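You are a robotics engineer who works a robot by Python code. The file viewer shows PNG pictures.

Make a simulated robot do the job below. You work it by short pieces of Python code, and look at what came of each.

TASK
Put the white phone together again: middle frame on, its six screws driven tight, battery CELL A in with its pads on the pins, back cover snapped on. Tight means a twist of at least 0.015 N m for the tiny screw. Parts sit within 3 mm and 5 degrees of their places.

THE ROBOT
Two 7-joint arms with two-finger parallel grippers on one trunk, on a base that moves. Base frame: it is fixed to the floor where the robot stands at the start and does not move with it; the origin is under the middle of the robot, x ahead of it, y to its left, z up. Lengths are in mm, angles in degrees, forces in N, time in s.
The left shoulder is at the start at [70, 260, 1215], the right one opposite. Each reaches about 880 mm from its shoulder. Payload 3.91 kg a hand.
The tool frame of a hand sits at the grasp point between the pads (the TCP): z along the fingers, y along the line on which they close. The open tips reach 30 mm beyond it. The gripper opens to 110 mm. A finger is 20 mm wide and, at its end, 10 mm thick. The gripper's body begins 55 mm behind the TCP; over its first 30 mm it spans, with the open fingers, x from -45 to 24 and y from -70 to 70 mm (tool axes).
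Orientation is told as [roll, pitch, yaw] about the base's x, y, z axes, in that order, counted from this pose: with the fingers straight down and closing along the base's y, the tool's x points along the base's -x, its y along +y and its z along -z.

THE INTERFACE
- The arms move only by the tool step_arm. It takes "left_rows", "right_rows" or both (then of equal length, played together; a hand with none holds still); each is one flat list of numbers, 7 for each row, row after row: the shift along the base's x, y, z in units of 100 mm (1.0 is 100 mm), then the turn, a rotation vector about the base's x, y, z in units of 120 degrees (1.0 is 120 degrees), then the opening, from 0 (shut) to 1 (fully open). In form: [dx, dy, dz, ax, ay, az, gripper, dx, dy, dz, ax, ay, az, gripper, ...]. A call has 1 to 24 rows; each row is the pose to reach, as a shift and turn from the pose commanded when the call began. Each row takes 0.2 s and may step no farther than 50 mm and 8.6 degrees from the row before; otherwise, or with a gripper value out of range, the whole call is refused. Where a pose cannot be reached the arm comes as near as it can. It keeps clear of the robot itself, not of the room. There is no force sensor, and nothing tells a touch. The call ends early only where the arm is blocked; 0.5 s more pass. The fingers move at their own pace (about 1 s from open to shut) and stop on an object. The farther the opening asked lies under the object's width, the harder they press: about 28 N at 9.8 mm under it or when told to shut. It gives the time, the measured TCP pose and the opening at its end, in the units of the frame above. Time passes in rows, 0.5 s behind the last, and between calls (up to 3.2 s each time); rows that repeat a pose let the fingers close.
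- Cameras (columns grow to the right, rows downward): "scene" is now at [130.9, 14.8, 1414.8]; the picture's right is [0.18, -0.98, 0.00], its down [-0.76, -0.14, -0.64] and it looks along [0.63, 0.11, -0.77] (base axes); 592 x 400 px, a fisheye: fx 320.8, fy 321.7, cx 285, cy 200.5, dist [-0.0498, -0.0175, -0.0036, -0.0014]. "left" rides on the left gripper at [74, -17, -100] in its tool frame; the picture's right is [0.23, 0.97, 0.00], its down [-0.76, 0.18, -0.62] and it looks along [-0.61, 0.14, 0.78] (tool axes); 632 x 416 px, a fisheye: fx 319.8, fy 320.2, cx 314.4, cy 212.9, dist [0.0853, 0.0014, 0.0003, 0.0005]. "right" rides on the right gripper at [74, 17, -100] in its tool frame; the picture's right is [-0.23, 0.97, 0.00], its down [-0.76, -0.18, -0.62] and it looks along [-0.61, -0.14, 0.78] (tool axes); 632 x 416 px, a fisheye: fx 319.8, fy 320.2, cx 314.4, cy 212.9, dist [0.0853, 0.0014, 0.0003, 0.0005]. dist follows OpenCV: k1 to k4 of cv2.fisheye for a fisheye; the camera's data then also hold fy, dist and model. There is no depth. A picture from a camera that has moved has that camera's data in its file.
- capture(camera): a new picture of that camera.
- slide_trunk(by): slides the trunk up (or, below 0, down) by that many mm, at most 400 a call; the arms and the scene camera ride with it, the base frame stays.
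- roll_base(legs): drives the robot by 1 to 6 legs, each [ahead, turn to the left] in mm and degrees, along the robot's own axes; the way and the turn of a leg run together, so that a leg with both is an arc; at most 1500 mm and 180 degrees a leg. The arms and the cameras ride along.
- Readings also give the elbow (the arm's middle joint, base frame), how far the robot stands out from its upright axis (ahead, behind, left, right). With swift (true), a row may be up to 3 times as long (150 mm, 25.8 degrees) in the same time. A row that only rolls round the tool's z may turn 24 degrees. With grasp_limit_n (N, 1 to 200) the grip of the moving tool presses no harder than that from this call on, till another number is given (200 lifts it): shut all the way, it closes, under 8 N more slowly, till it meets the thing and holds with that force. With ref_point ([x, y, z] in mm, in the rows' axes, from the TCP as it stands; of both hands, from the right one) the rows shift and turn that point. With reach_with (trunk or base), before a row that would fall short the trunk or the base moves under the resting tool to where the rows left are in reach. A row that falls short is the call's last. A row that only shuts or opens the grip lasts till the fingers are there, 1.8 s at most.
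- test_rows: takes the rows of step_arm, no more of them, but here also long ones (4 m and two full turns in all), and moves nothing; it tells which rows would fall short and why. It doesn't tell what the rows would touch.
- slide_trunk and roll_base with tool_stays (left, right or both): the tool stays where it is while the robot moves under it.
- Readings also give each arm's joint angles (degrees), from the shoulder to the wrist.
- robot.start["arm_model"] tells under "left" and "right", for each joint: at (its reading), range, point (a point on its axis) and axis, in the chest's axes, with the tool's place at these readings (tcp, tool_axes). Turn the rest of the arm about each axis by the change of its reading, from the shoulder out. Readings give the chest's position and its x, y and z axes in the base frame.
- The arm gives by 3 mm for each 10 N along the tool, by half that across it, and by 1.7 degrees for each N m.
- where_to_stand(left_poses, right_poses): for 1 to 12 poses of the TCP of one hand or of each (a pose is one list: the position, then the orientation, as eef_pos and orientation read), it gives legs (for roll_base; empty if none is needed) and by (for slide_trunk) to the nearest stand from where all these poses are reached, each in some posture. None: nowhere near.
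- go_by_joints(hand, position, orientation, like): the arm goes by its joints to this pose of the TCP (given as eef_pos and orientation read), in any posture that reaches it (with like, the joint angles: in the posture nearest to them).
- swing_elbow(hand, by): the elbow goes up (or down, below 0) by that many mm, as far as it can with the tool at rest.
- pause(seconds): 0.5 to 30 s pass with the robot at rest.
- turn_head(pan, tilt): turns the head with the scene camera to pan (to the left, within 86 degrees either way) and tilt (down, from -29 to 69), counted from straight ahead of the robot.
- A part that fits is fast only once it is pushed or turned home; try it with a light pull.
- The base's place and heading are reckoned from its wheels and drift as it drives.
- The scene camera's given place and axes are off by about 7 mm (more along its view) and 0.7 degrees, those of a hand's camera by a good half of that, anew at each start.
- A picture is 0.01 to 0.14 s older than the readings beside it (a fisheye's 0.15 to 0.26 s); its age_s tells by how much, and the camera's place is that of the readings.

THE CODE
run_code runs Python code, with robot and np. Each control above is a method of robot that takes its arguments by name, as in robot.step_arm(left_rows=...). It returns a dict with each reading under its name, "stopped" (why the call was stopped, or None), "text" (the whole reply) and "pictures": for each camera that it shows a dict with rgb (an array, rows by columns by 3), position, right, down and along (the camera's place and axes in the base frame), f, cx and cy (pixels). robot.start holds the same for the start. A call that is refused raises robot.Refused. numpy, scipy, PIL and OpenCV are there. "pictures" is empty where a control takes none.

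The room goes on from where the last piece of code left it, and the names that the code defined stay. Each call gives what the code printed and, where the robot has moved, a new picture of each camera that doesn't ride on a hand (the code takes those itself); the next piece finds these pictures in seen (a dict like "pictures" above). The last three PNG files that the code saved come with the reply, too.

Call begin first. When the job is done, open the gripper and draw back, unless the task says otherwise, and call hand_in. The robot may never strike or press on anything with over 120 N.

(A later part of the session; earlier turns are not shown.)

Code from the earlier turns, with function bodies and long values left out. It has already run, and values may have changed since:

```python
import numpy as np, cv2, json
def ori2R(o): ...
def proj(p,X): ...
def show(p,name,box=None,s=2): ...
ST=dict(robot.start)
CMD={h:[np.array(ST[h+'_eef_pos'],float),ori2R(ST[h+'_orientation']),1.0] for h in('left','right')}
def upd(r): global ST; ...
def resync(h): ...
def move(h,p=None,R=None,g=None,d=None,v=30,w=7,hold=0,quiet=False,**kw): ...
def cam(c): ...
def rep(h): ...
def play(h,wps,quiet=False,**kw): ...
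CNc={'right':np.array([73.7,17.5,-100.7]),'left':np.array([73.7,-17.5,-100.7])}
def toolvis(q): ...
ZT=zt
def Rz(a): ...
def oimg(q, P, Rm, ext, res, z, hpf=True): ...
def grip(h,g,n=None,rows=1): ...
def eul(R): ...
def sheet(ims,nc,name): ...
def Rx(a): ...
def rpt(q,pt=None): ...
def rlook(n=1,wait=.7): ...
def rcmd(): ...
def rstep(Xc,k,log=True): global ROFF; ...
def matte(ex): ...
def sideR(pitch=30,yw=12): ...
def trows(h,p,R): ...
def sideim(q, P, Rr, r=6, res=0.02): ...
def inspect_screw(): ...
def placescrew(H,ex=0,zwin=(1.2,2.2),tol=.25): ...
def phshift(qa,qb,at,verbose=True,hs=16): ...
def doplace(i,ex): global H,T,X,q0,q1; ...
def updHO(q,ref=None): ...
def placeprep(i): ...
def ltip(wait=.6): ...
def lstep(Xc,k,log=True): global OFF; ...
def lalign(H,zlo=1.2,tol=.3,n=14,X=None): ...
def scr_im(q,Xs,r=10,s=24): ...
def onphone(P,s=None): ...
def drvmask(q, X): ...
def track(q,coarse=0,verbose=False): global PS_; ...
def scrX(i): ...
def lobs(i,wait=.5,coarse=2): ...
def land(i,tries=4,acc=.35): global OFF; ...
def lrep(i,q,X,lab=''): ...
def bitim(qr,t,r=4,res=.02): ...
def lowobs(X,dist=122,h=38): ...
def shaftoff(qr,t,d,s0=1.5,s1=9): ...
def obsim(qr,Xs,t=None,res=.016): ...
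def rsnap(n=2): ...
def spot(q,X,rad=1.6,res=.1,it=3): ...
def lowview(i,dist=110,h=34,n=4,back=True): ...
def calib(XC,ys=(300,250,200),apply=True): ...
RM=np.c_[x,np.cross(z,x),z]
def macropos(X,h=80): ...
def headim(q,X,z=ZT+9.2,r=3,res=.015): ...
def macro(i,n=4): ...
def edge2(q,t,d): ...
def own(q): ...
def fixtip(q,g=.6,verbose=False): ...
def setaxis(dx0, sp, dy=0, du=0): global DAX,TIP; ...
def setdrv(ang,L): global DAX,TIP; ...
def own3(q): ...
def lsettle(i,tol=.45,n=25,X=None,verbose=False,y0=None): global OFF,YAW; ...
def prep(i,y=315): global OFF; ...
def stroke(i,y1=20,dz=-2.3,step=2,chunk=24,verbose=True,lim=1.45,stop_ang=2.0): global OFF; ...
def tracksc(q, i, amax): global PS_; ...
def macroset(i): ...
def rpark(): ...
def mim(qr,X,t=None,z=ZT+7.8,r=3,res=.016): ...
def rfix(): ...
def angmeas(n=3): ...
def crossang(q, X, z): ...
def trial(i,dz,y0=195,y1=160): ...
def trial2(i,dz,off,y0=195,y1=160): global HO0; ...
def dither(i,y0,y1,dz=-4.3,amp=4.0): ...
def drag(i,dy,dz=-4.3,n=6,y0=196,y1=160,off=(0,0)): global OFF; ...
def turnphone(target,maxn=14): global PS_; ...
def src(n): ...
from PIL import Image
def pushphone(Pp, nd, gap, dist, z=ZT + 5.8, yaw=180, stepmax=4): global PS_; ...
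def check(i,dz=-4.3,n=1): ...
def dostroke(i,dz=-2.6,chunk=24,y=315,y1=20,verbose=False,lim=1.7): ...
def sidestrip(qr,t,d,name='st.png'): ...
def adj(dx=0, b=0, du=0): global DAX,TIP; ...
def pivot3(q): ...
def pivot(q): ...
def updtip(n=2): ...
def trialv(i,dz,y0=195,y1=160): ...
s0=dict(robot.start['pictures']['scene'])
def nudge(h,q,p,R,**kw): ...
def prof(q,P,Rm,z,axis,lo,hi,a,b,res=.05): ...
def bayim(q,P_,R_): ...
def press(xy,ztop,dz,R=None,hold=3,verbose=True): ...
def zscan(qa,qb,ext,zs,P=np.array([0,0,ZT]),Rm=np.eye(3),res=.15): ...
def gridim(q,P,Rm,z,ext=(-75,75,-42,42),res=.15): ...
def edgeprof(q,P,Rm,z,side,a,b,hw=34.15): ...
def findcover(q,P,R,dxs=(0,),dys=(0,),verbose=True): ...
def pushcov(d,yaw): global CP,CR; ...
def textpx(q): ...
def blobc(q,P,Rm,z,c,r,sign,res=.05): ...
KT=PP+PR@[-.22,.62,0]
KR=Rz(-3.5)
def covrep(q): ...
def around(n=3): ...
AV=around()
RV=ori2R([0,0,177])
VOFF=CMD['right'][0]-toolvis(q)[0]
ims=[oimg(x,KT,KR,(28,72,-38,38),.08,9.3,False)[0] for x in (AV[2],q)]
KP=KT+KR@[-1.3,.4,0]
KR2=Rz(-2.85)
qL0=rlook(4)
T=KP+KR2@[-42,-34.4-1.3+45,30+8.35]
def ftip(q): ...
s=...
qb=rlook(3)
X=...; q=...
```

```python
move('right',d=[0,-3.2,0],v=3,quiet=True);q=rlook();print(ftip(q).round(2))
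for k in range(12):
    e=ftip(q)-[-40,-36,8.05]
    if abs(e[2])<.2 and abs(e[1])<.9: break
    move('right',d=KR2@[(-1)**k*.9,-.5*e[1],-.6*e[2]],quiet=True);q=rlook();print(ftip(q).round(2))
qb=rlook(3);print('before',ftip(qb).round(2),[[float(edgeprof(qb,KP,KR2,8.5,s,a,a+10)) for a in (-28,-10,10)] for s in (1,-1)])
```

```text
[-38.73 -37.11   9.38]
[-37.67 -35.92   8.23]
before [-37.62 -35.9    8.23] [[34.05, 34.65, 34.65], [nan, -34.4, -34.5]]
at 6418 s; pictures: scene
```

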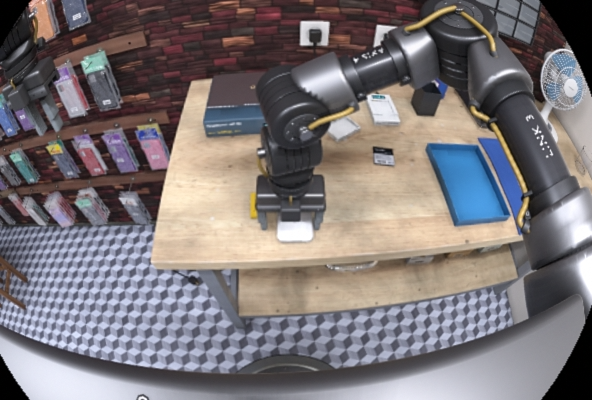

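```python
move('right',d=KR2@[0,4,-.1],quiet=True);qc=rlook(3);print('after',ftip(qc).round(2),[[float(edgeprof(qc,KP,KR2,8.5,s,a,a+10)) for a in (-28,-10,10)] for s in (1,-1)])
move('right',d=[0,-2,1],quiet=True);move('right',d=[0,0,20],v=8,quiet=True);grip('right',1,rows=2)
move('right',[575,-25,ZT+60]+VOFF,[0,0,267],v=30,w=8,quiet=True);qL1=rlook(4)
sheet([gridim(x,KP,KR2,8.3,ext=(-78,78,-45,45),res=.13) for x in (qL0,qL1)],2,'a.png')
for q_ in (qL0,qL1): print([[float(edgeprof(q_,KP,KR2,8.5,s,a,a+14,hw=35.3)) for a in (-56,-30,5,42)] for s in (1,-1)],q_['position'].round(1))
```

```text
after [-38.13 -32.33   8.27] [[35.25, 35.6, 35.4], [nan, -33.35, -33.7]]
right t 6422.1 pos [536.8 -26.3 939.1] ori [  0.3   0.  176.7] w 110.0 err [-1.3  -0.43 -2.06] [-0.05 -0.11 -0.  ] J [103.6, 0.9, -114.1, 107.0, -63.7, 6.3, 17.9]
[[36.15, 36.45, 36.9, 37.2], [-34.8, -34.8, -34.8, -34.75]] [ 597.4   46.2 1035.1]
[[37.35, 37.45, 37.45, 37.45], [-33.3, -33.45, -33.9, -34.25]] [ 598.2   46.6 1035.1]
at 6426 s; pictures: scene, a.png
```

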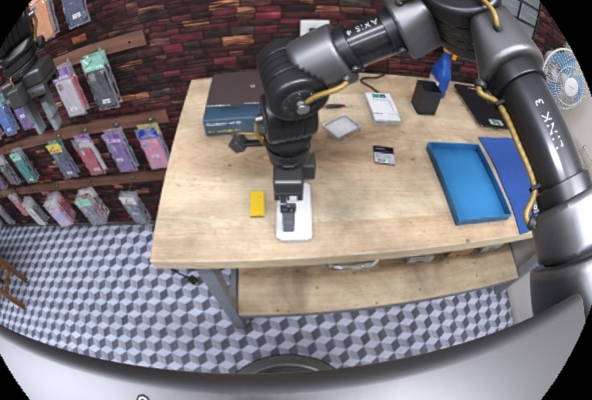

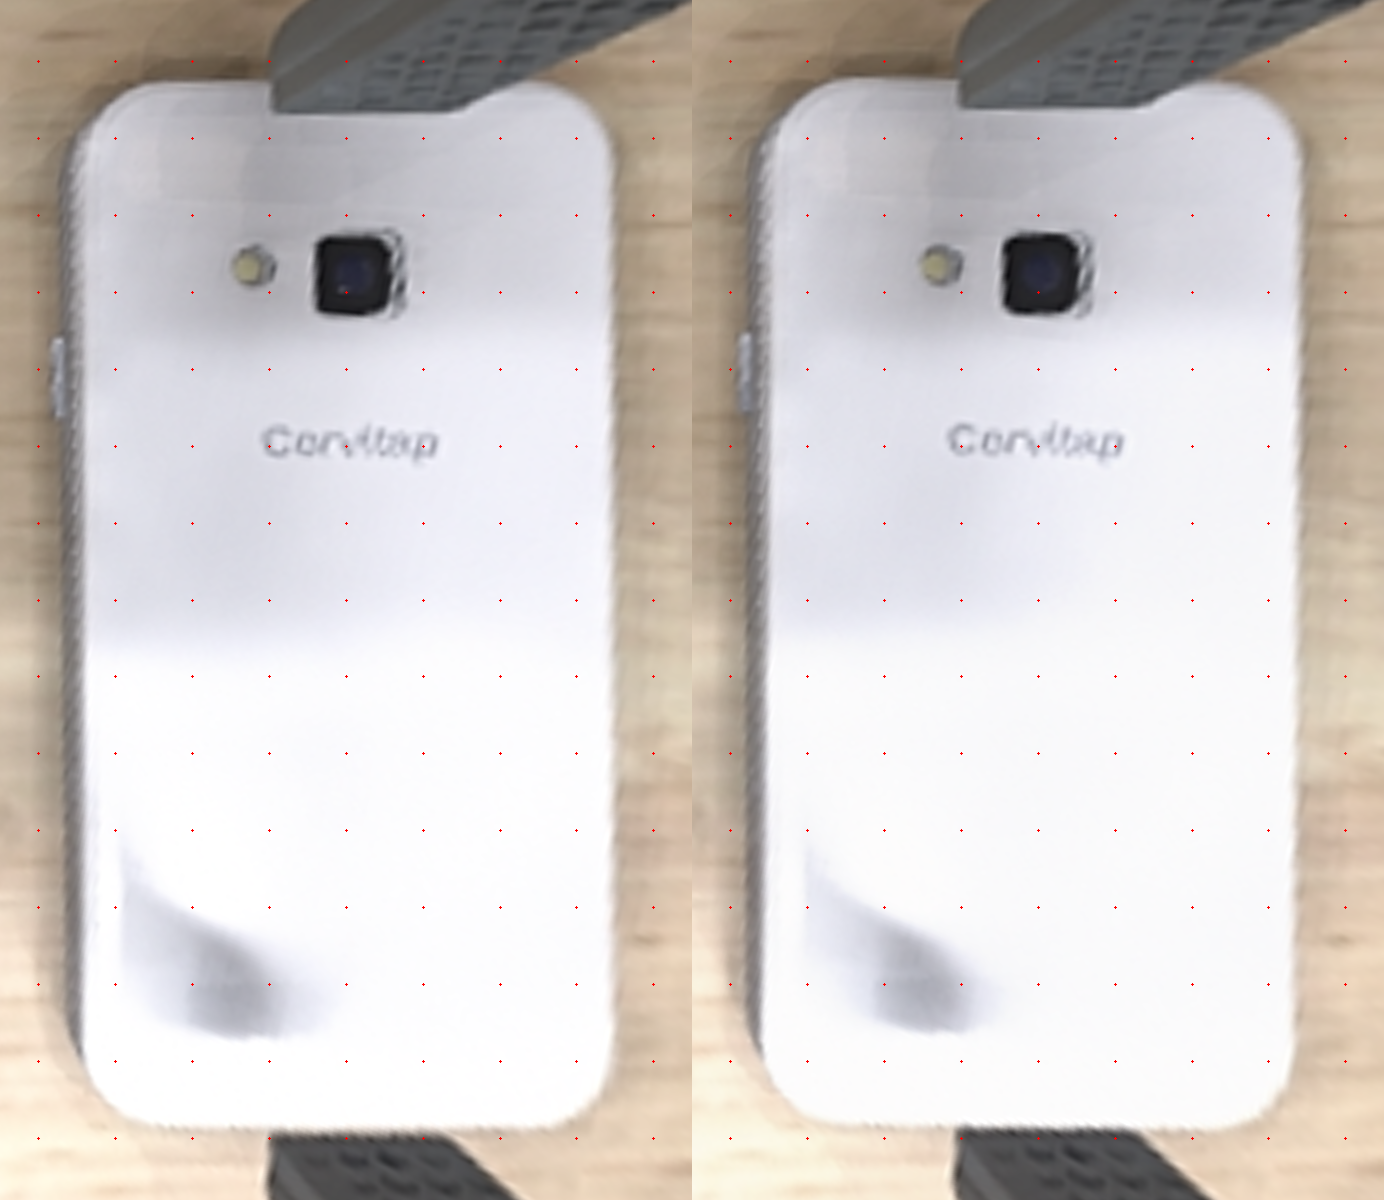

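```python
KP=KP+KR2@[.1,.7,0];KR2=Rz(-3.4)
move('right',[560,-60,ZT+100],[0,0,180],v=30,w=8,quiet=True);grip('right',2/110,200,rows=2)
MV=[]
for j,(u,v) in enumerate(((-50,-34),(50,-34),(42,6))):
    Xp=KP+KR2@[u,v,8];pm=np.r_[Xp[0]+20,Xp[1]-45,ZT+80]-RM@CNc['right']
    if j==0: move('right',pm+[0,-30,30],RM,v=25,w=6,quiet=True)
    move('right',pm,RM,v=20,quiet=True);qm=rlook(5);MV.append(qm)
ims=[]
for qm,ext in zip(MV,((-70,-36,-46,-22),(36,70,-46,-22),(28,62,-10,17))):
    im,_=oimg(qm,KP,KR2,ext,.04,8.5,False);ims.append(im)
sheet(ims,3,'a.png');sheet([x['rgb'] for x in MV],3,'b.png')
```

```text
right t 6429.8 pos [559.2 -60.3 977.2] ori [  0.   0. 180.] w 0.0 err [-0.79 -0.32 -3.26] [ 0.    0.   -0.01] J [109.0, 6.6, -114.2, 108.3, -63.5, 11.3, 10.3]
at 6438 s; pictures: scene, b.png
```

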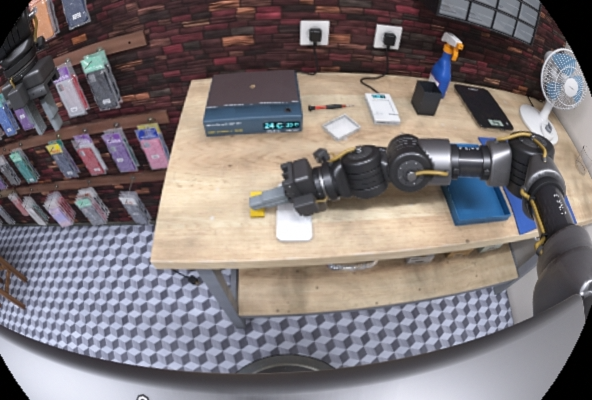

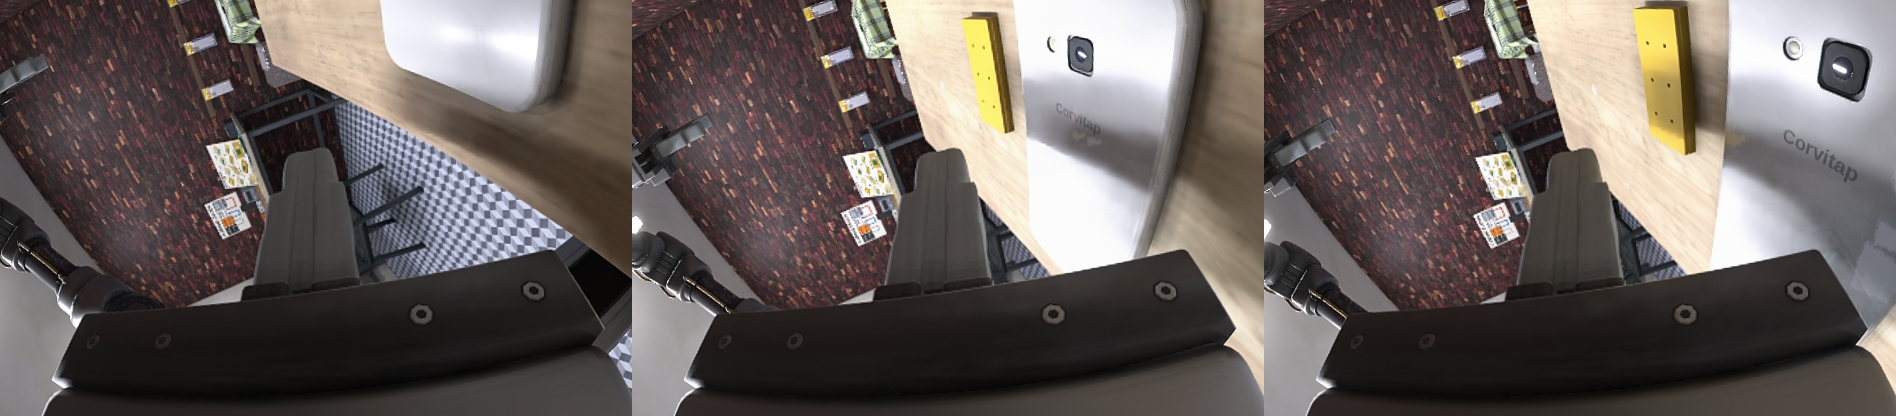

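```python
ims=[]
for qm,ext in zip(MV,((-70,-36,-44,-24),(36,70,-44,-24),(28,62,-10,17))):
    im,_=oimg(qm,KP,KR2,ext,.04,8.5,False);ims.append(im)
Image.fromarray(np.hstack([x[:849] for x in ims])).save('a.png')
for qm,(a,b) in zip(MV[:2],((-56,-44),(40,52))):
    im,_=oimg(qm,KP,KR2,(a,b,-44,-28),.04,8.5,False);g=im.astype(float).mean((0,2));d=np.gradient(cv2.GaussianBlur(g[:,None],(0,0),2.5).ravel())
    pk=[(round(-28-j*.04,2),round(d[j]*10,1)) for j in range(2,len(d)-2) if abs(d[j])>abs(d[j-1]) and abs(d[j])>=abs(d[j+1]) and abs(d[j])>.25];print([(float(a),float(b)) for a,b in pk],qm.get('ninl'))
```

```text
[(-31.16, -2.7), (-31.92, -48.1), (-32.72, -10.9), (-33.76, -23.4), (-34.48, -10.7), (-35.16, -14.6), (-35.84, -3.6), (-36.4, -16.9), (-37.24, -5.2), (-38.0, -8.1), (-38.56, -8.5), (-39.28, -17.2), (-40.24, 9.1), (-40.72, 10.3), (-43.56, 6.7)] 42
[(-31.84, -38.6), (-32.6, -17.0), (-33.44, -18.4), (-34.32, -32.3), (-35.44, -9.3), (-36.32, -5.3), (-36.96, -15.7), (-37.56, -7.8), (-38.2, -30.5), (-38.72, 5.6), (-39.84, 6.6), (-42.72, 8.0)] 80
at 6438 s; pictures: a.png
```

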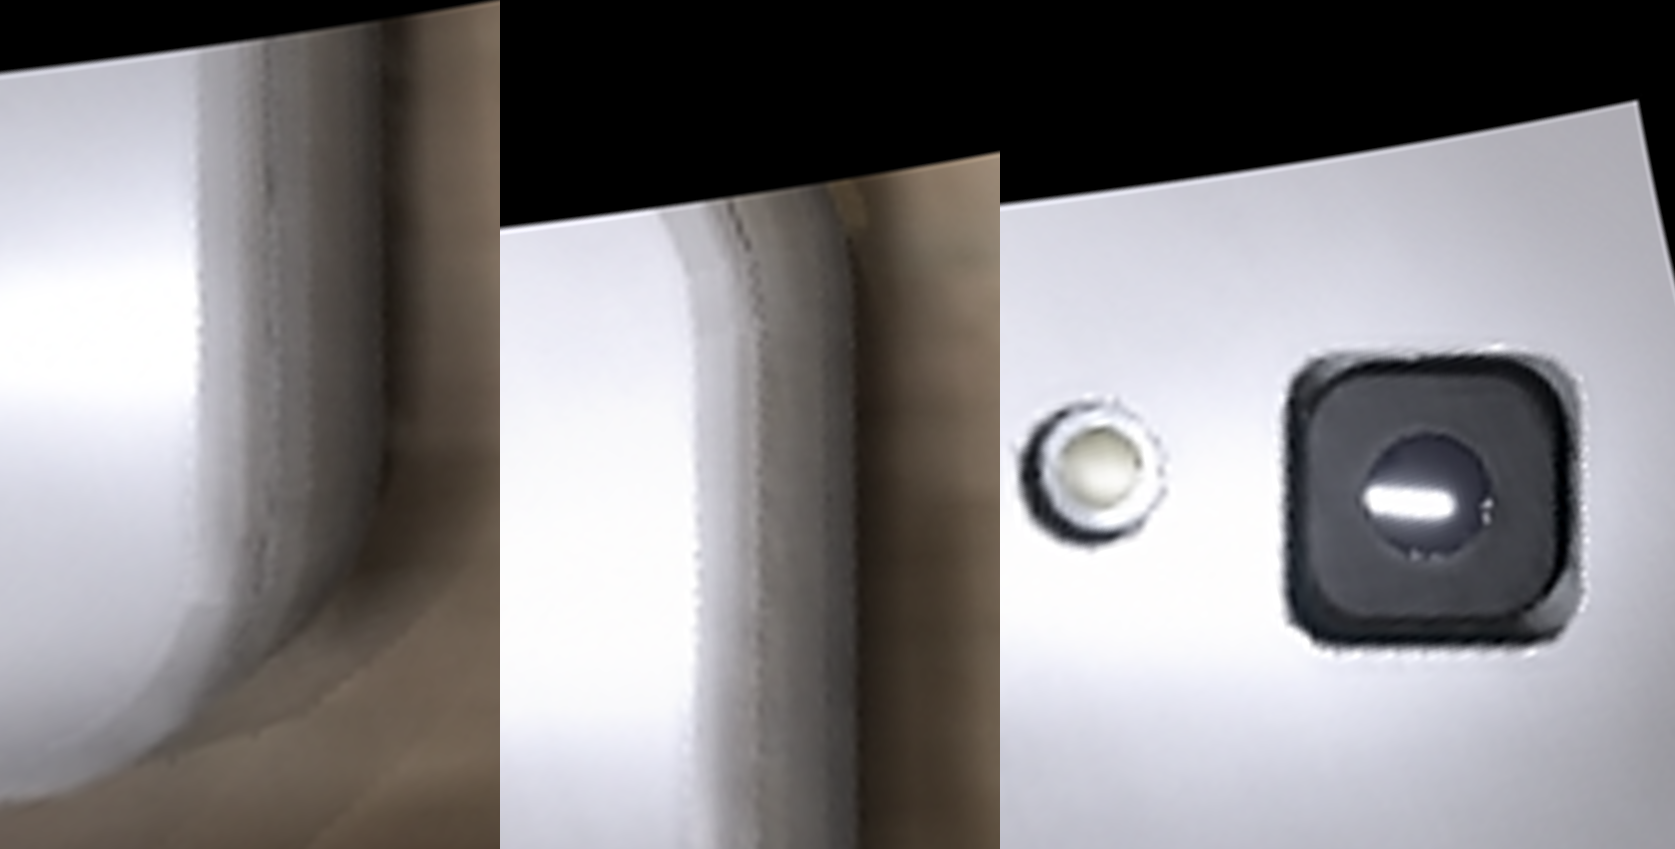

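```python
move('right',d=[-20,-60,40],v=25,quiet=True);move('right',[535,-90,ZT+80],[0,0,177],v=25,w=6,quiet=True)
RT=KR2@Rx(15)@ori2R([0,0,180]);grip('right',19.5/110,200,rows=2)
def tipsAB(q):
    p,R=toolvis(q);w=ST['right_width'];return [KR2.T@(p+R@[0,s*w/2,30]-KP) for s in (1,-1)]
TA_=KP+KR2@[-45,-36.6,4.0];pT=TA_-RT@[0,9.75,30]
move('right',pT+[0,-2,22],RT,v=15,w=5,quiet=True);q=rlook()
nudge('right',q,pT+[0,-.3,7],RT,v=5,quiet=True);q=rlook();print(np.round(tipsAB(q),2))
nudge('right',q,pT+[0,0,2],RT,v=3,quiet=True);q=rlook(3);print(np.round(tipsAB(q),2),eul(toolvis(q)[1]@RT.T));show(q,'a.png')
```

```text
right t 6443.3 pos [535.3 -88.7 959.4] ori [ -0.1   0.1 176.9] w 19.3 err [ 0.27  1.3  -1.06] [ 0.09 -0.11 -0.11] J [107.0, 10.9, -114.7, 116.2, -63.7, 5.8, 16.1]
[[-44.57 -38.21  11.49]
 [-44.56 -19.57  16.53]]
[[-45.29 -36.64   6.67]
 [-45.28 -18.01  11.71]] [ 0.15 -0.06 -0.05]
at 6448 s; pictures: scene, a.png
```

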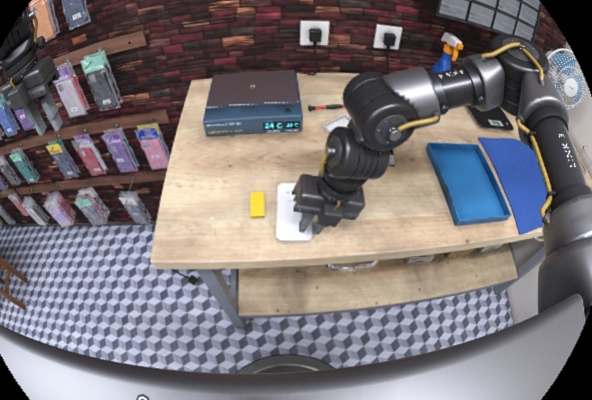

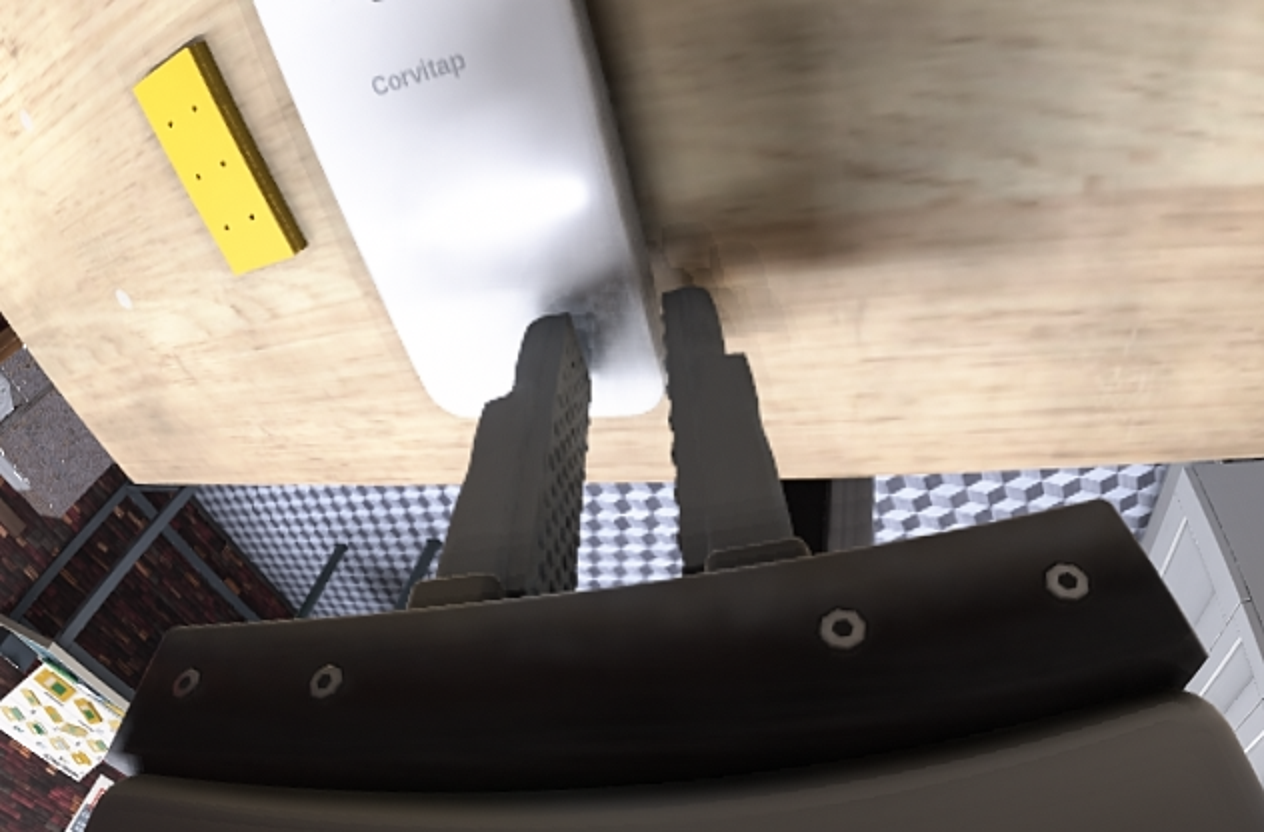

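```python
move('right',d=[0,0,-3.4],v=2,quiet=True);q=rlook(2);print(np.round(tipsAB(q),2))
a=CMD['right'];play('right',[(a[0],a[1],14/110)],quiet=True,grasp_limit_n=7);upd(robot.pause(seconds=1.0));q=rlook(2);print(np.round(tipsAB(q),2),ST['right_width'])
# lift off first, by way of a small opening
a=CMD['right'];play('right',[(a[0]+[0,-.6,2.5],a[1],a[2])],quiet=True,grasp_limit_n=200);move('right',d=[0,-3,20],v=8,quiet=True)
def seam():
    global MV
    move('right',[540,-90,ZT+100],[0,0,180],v=25,w=7,quiet=True);grip('right',2/110,200,rows=2)
    MV=[];out=[]
    for j,(u,v) in enumerate(((-50,-34),(50,-34),(42,6))):
        Xp=KP+KR2@[u,v,8];pm=np.r_[Xp[0]+20,Xp[1]-45,ZT+80]-RM@CNc['right']
        if j==0: move('right',pm+[0,-30,30],RM,v=25,w=6,quiet=True)
        move('right',pm,RM,v=20,quiet=True);qm=rlook(5);MV.append(qm)
    ims=[oimg(qm,KP,KR2,ext,.04,8.5,False)[0] for qm,ext in zip(MV,((-70,-36,-46,-26),(36,70,-46,-26),(28,62,-10,17)))]
    Image.fromarray(np.hstack([x[:849] for x in ims])).save('a.png')
    for qm,(a,b) in zip(MV[:2],((-56,-44),(40,52))):
        im,_=oimg(qm,KP,KR2,(a,b,-48,-28),.04,8.5,False);g=im.astype(float).mean((0,2));d=np.gradient(cv2.GaussianBlur(g[:,None],(0,0),2.5).ravel())
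        print([(float(round(-28-j*.04,2)),float(round(d[j]*10,1))) for j in range(2,len(d)-2) if abs(d[j])>abs(d[j-1]) and abs(d[j])>=abs(d[j+1]) and abs(d[j])>.8],qm.get('ninl'))
    move('right',d=[-20,-60,40],v=25,quiet=True)
seam()
```

```text
[[-45.21 -36.49   3.7 ]
 [-45.19 -17.88   8.79]]
[[-45.21 -34.13   4.94]
 [-45.21 -19.93   8.75]] 14.7
right t 6455.4 pos [540.8 -89.1 978. ] ori [ -0.1  -0.2 180. ] w 0.0 err [ 0.79  0.9  -2.46] [ 0.1   0.2  -0.01] J [108.9, 11.4, -113.3, 115.4, -64.7, 8.9, 12.2]
[(-31.96, -52.0), (-32.76, -11.8), (-33.72, -21.2), (-34.52, -11.7), (-35.2, -12.3), (-36.44, -14.5), (-38.0, -8.1), (-38.56, -9.1), (-39.24, -15.8), (-40.04, 8.3), (-40.52, 10.3), (-40.8, 10.1)] 43
[(-32.2, -48.1), (-33.0, -18.0), (-33.76, -15.5), (-34.68, -27.0), (-37.2, -15.1), (-37.76, -8.2), (-38.4, -30.6)] 93
at 6465 s; pictures: scene, a.png
```

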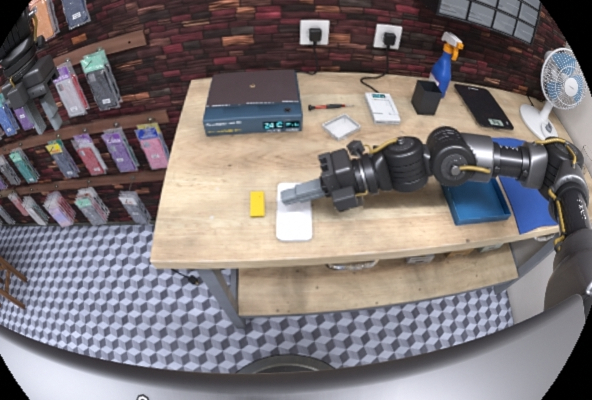

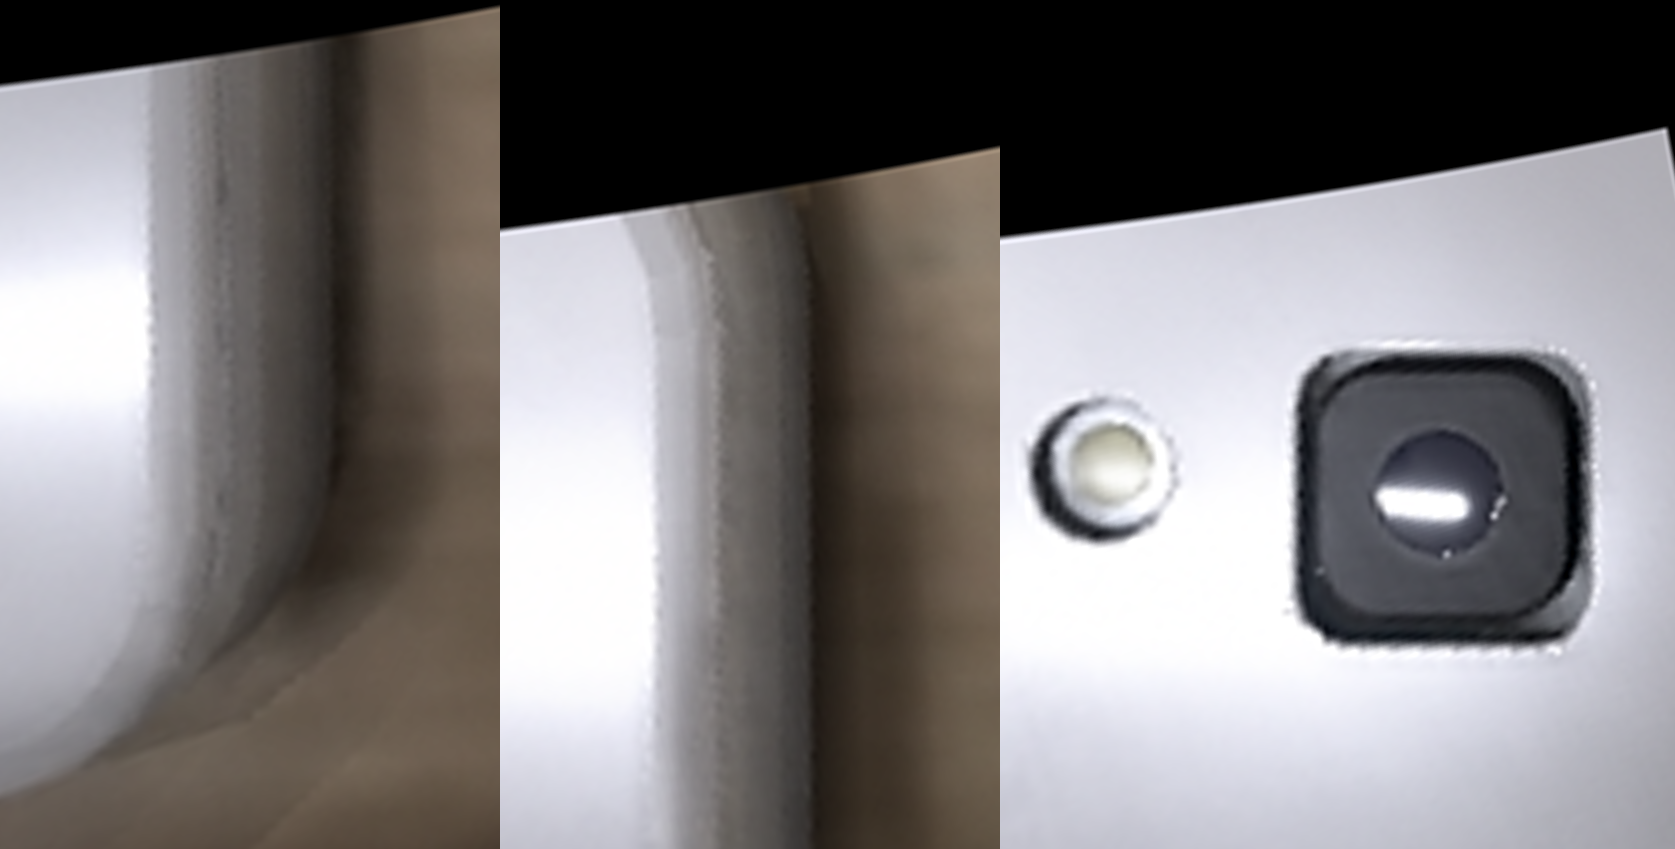

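```python
move('right',[560,-60,ZT+75],RV,v=25,w=6,quiet=True);q=rlook();VOFF=CMD['right'][0]-toolvis(q)[0]
qp,z0=press(KP,9.0,1.0)
qp,z1=press(KP,9.0,10.0,hold=5)
qp,z2=press(KP,9.0,1.0)
for u,v in ((54,18),(-54,-18),(-54,18),(54,-18)): press(KP+KR2@[u,v,0],9.0,1.0)
move('right',[575,-40,ZT+60]+VOFF,g=1,v=15,hold=3,quiet=True);q=rlook(4);show(q,'a.png')
```

```text
press at [575.1 -37.2] tips at z 8.99 aim 8.00
press at [574.4 -36.2] tips at z 8.68 aim -1.00
press at [574.4 -36.7] tips at z 8.94 aim 8.00
press at [629.6 -21. ] tips at z 9.26 aim 8.00
press at [519.6 -52.1] tips at z 8.98 aim 8.00
press at [522.6 -16.4] tips at z 8.94 aim 8.00
press at [628.2 -58. ] tips at z 9.48 aim 8.00
at 6511 s; pictures: scene, a.png
```

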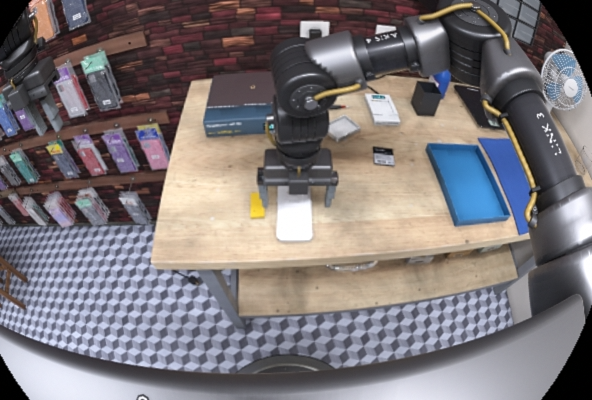

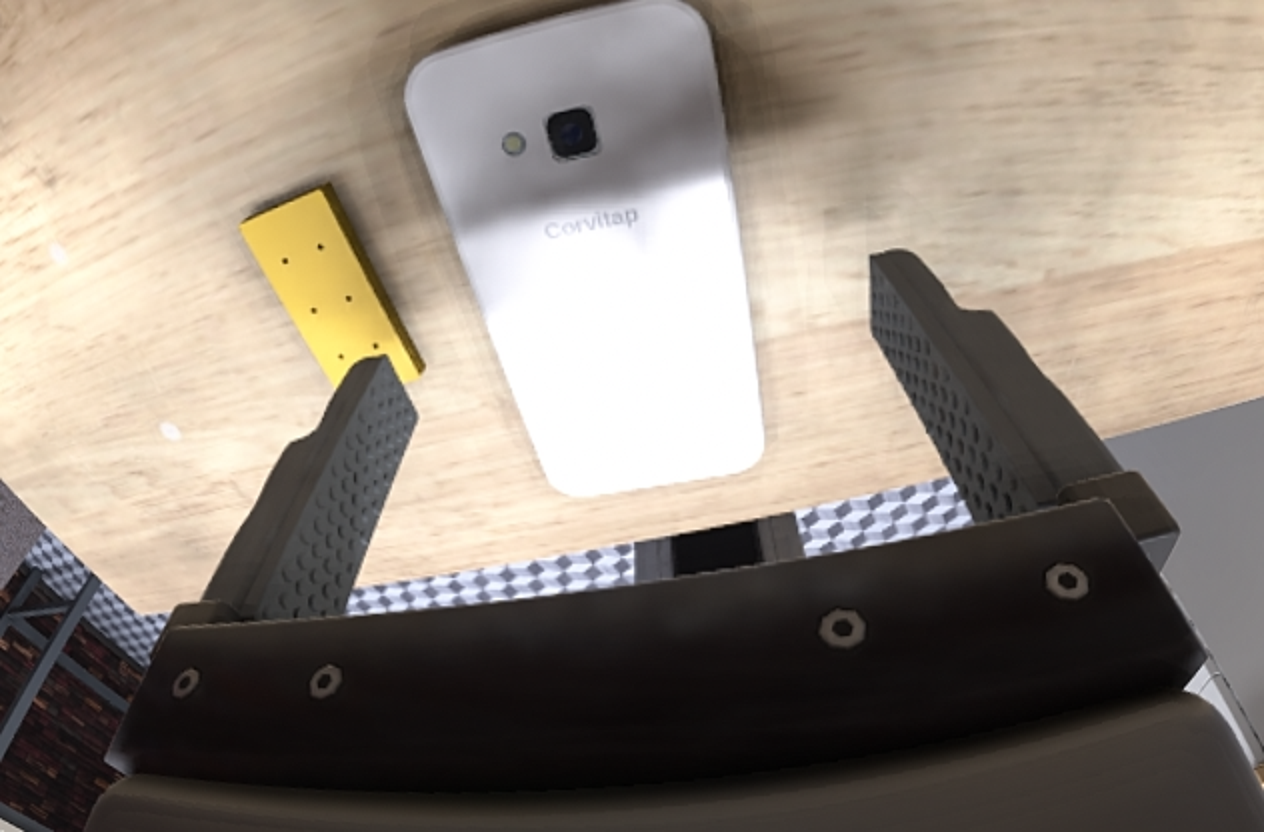

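```python
grip('right',2/110,200,rows=2)
for u,v in ((54,-18),(54,18),(-54,0)): press(KP+KR2@[u,v,0],9.0,2.3)
move('right',[575,-60,ZT+80]+VOFF,g=1,v=15,hold=3,quiet=True)
move('right',[640,-130,1060],v=30,quiet=True);q=rlook(3);show(q,'a.png')
```

```text
right t 6512.5 pos [574.8 -42.8 943.1] ori [  0.1  -0.3 177.1] w 0.0 err [-0.65 -0.47  0.49] [-0.08  0.3   0.09] J [102.7, 3.6, -114.1, 100.4, -65.0, 8.6, 8.9]
press at [628.5 -58.2] tips at z 8.92 aim 6.70
press at [629.  -22.6] tips at z 8.81 aim 6.70
press at [521.1 -33.3] tips at z 8.96 aim 6.70
at 6534 s; pictures: scene, a.png
```

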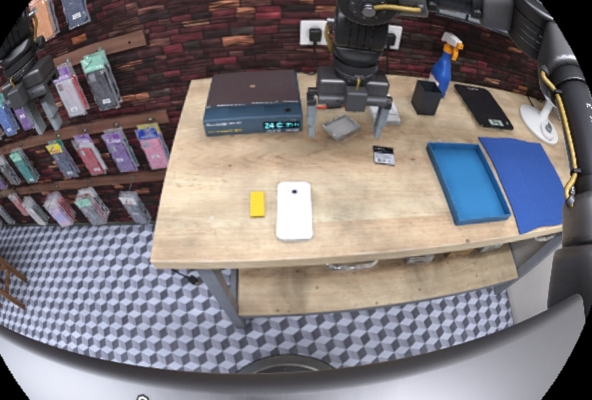

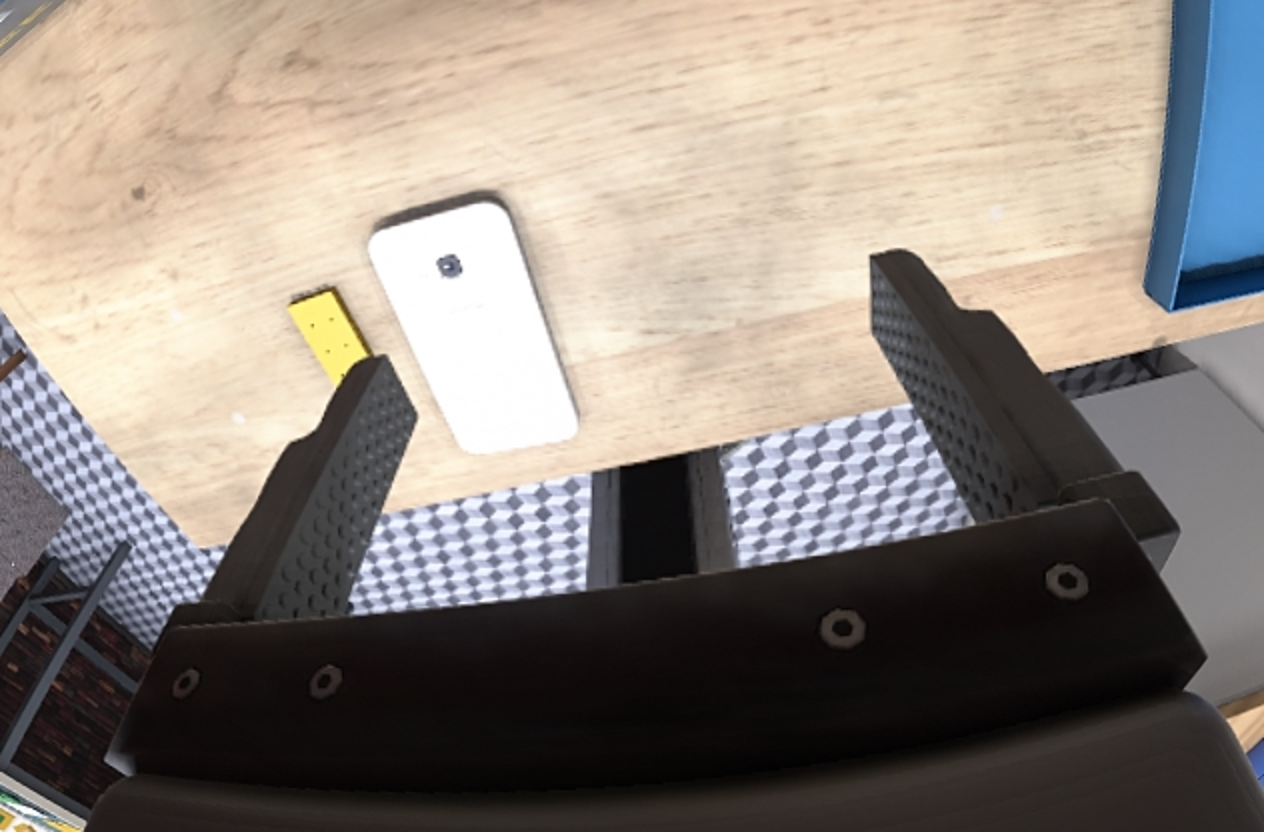

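```python
move('right',[520,-330,1150],v=30,quiet=True)
resync('left');grip('left',1,200,rows=2)
upd(robot.pause(seconds=2))
s1=cam('scene');s1['cam']='scene'
def topv(s):
    g=np.mgrid[0:560,0:1000];X=np.c_[(1020-g[0]).ravel(),(250-g[1]).ravel(),np.full(g[0].size,ZT+3)];uv=proj(s,X).astype(np.float32)
    return cv2.remap(s['rgb'],uv[:,0].reshape(560,1000),uv[:,1].reshape(560,1000),cv2.INTER_CUBIC)
sheet([topv(s0),topv(s1)],1,'a.png');rep('left');rep('right')
```

```text
left t 6537.8 pos [ 581.8  381.3 1190.8] ori [  0.   -0.2 180. ] w 110.1 err [-0.16 -0.36  0.1 ] [0. 0. 0.] J [145.2, 40.6, -135.5, 102.9, -77.9, 36.9, -40.2]
left t 6539.8 pos [ 581.7  381.3 1190.9] ori [  0.   -0.2 180. ] w 110.1 err [-0.3  -0.42  0.2 ] [0. 0. 0.] J [145.2, 40.6, -135.5, 103.0, -77.9, 36.9, -40.2]
right t 6539.8 pos [ 521.7 -329.7 1150.3] ori [  0.1   0.  177. ] w 109.3 err [1.72 0.25 0.28] [-0.1   0.01 -0.01] J [141.7, 45.4, -124.5, 123.9, -75.4, 31.3, -15.4]
at 6540 s; pictures: scene, a.png
```

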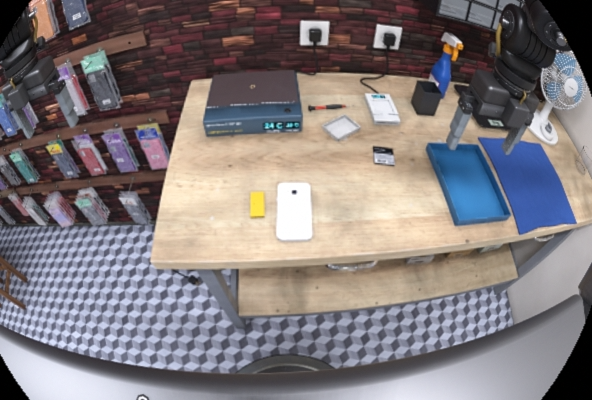

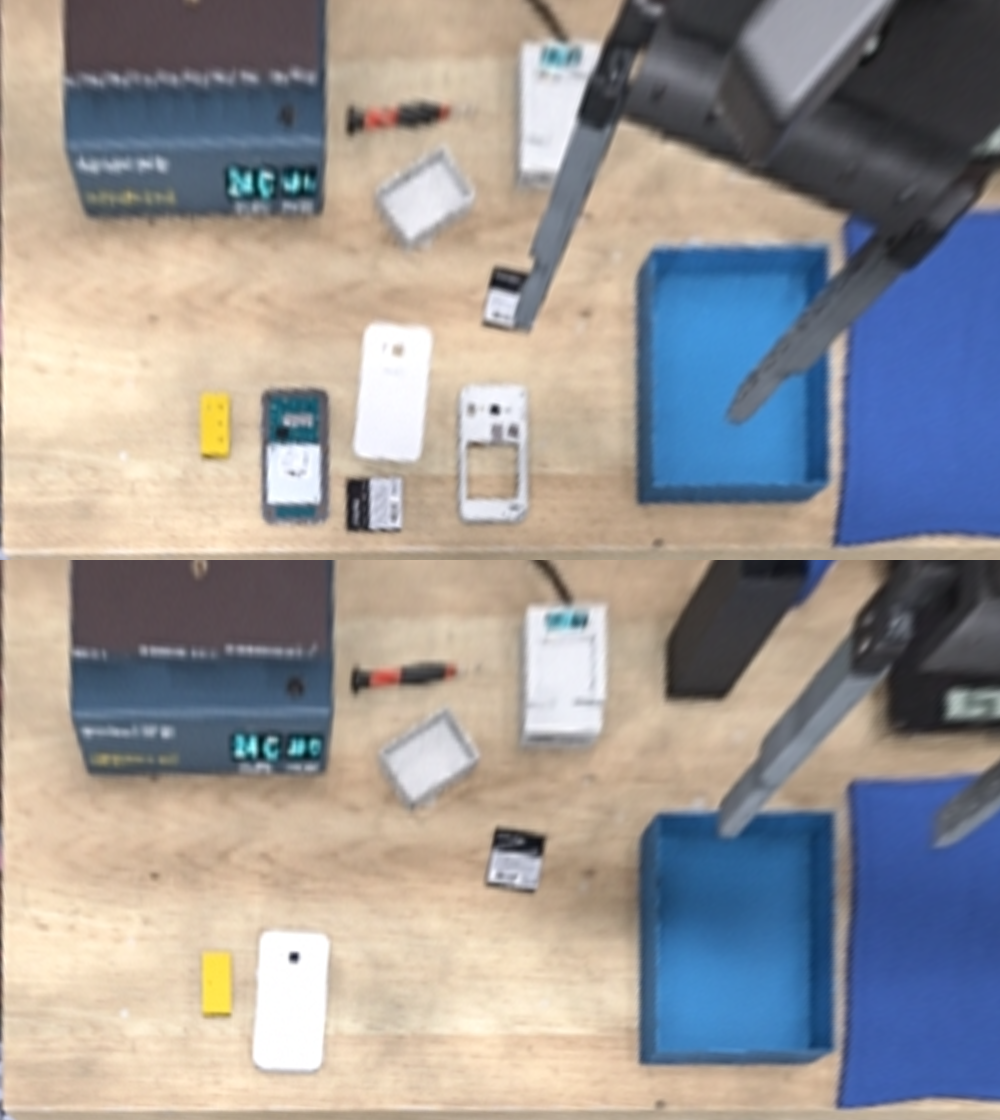

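Request:
hand_in()

```text
Handed in.
```

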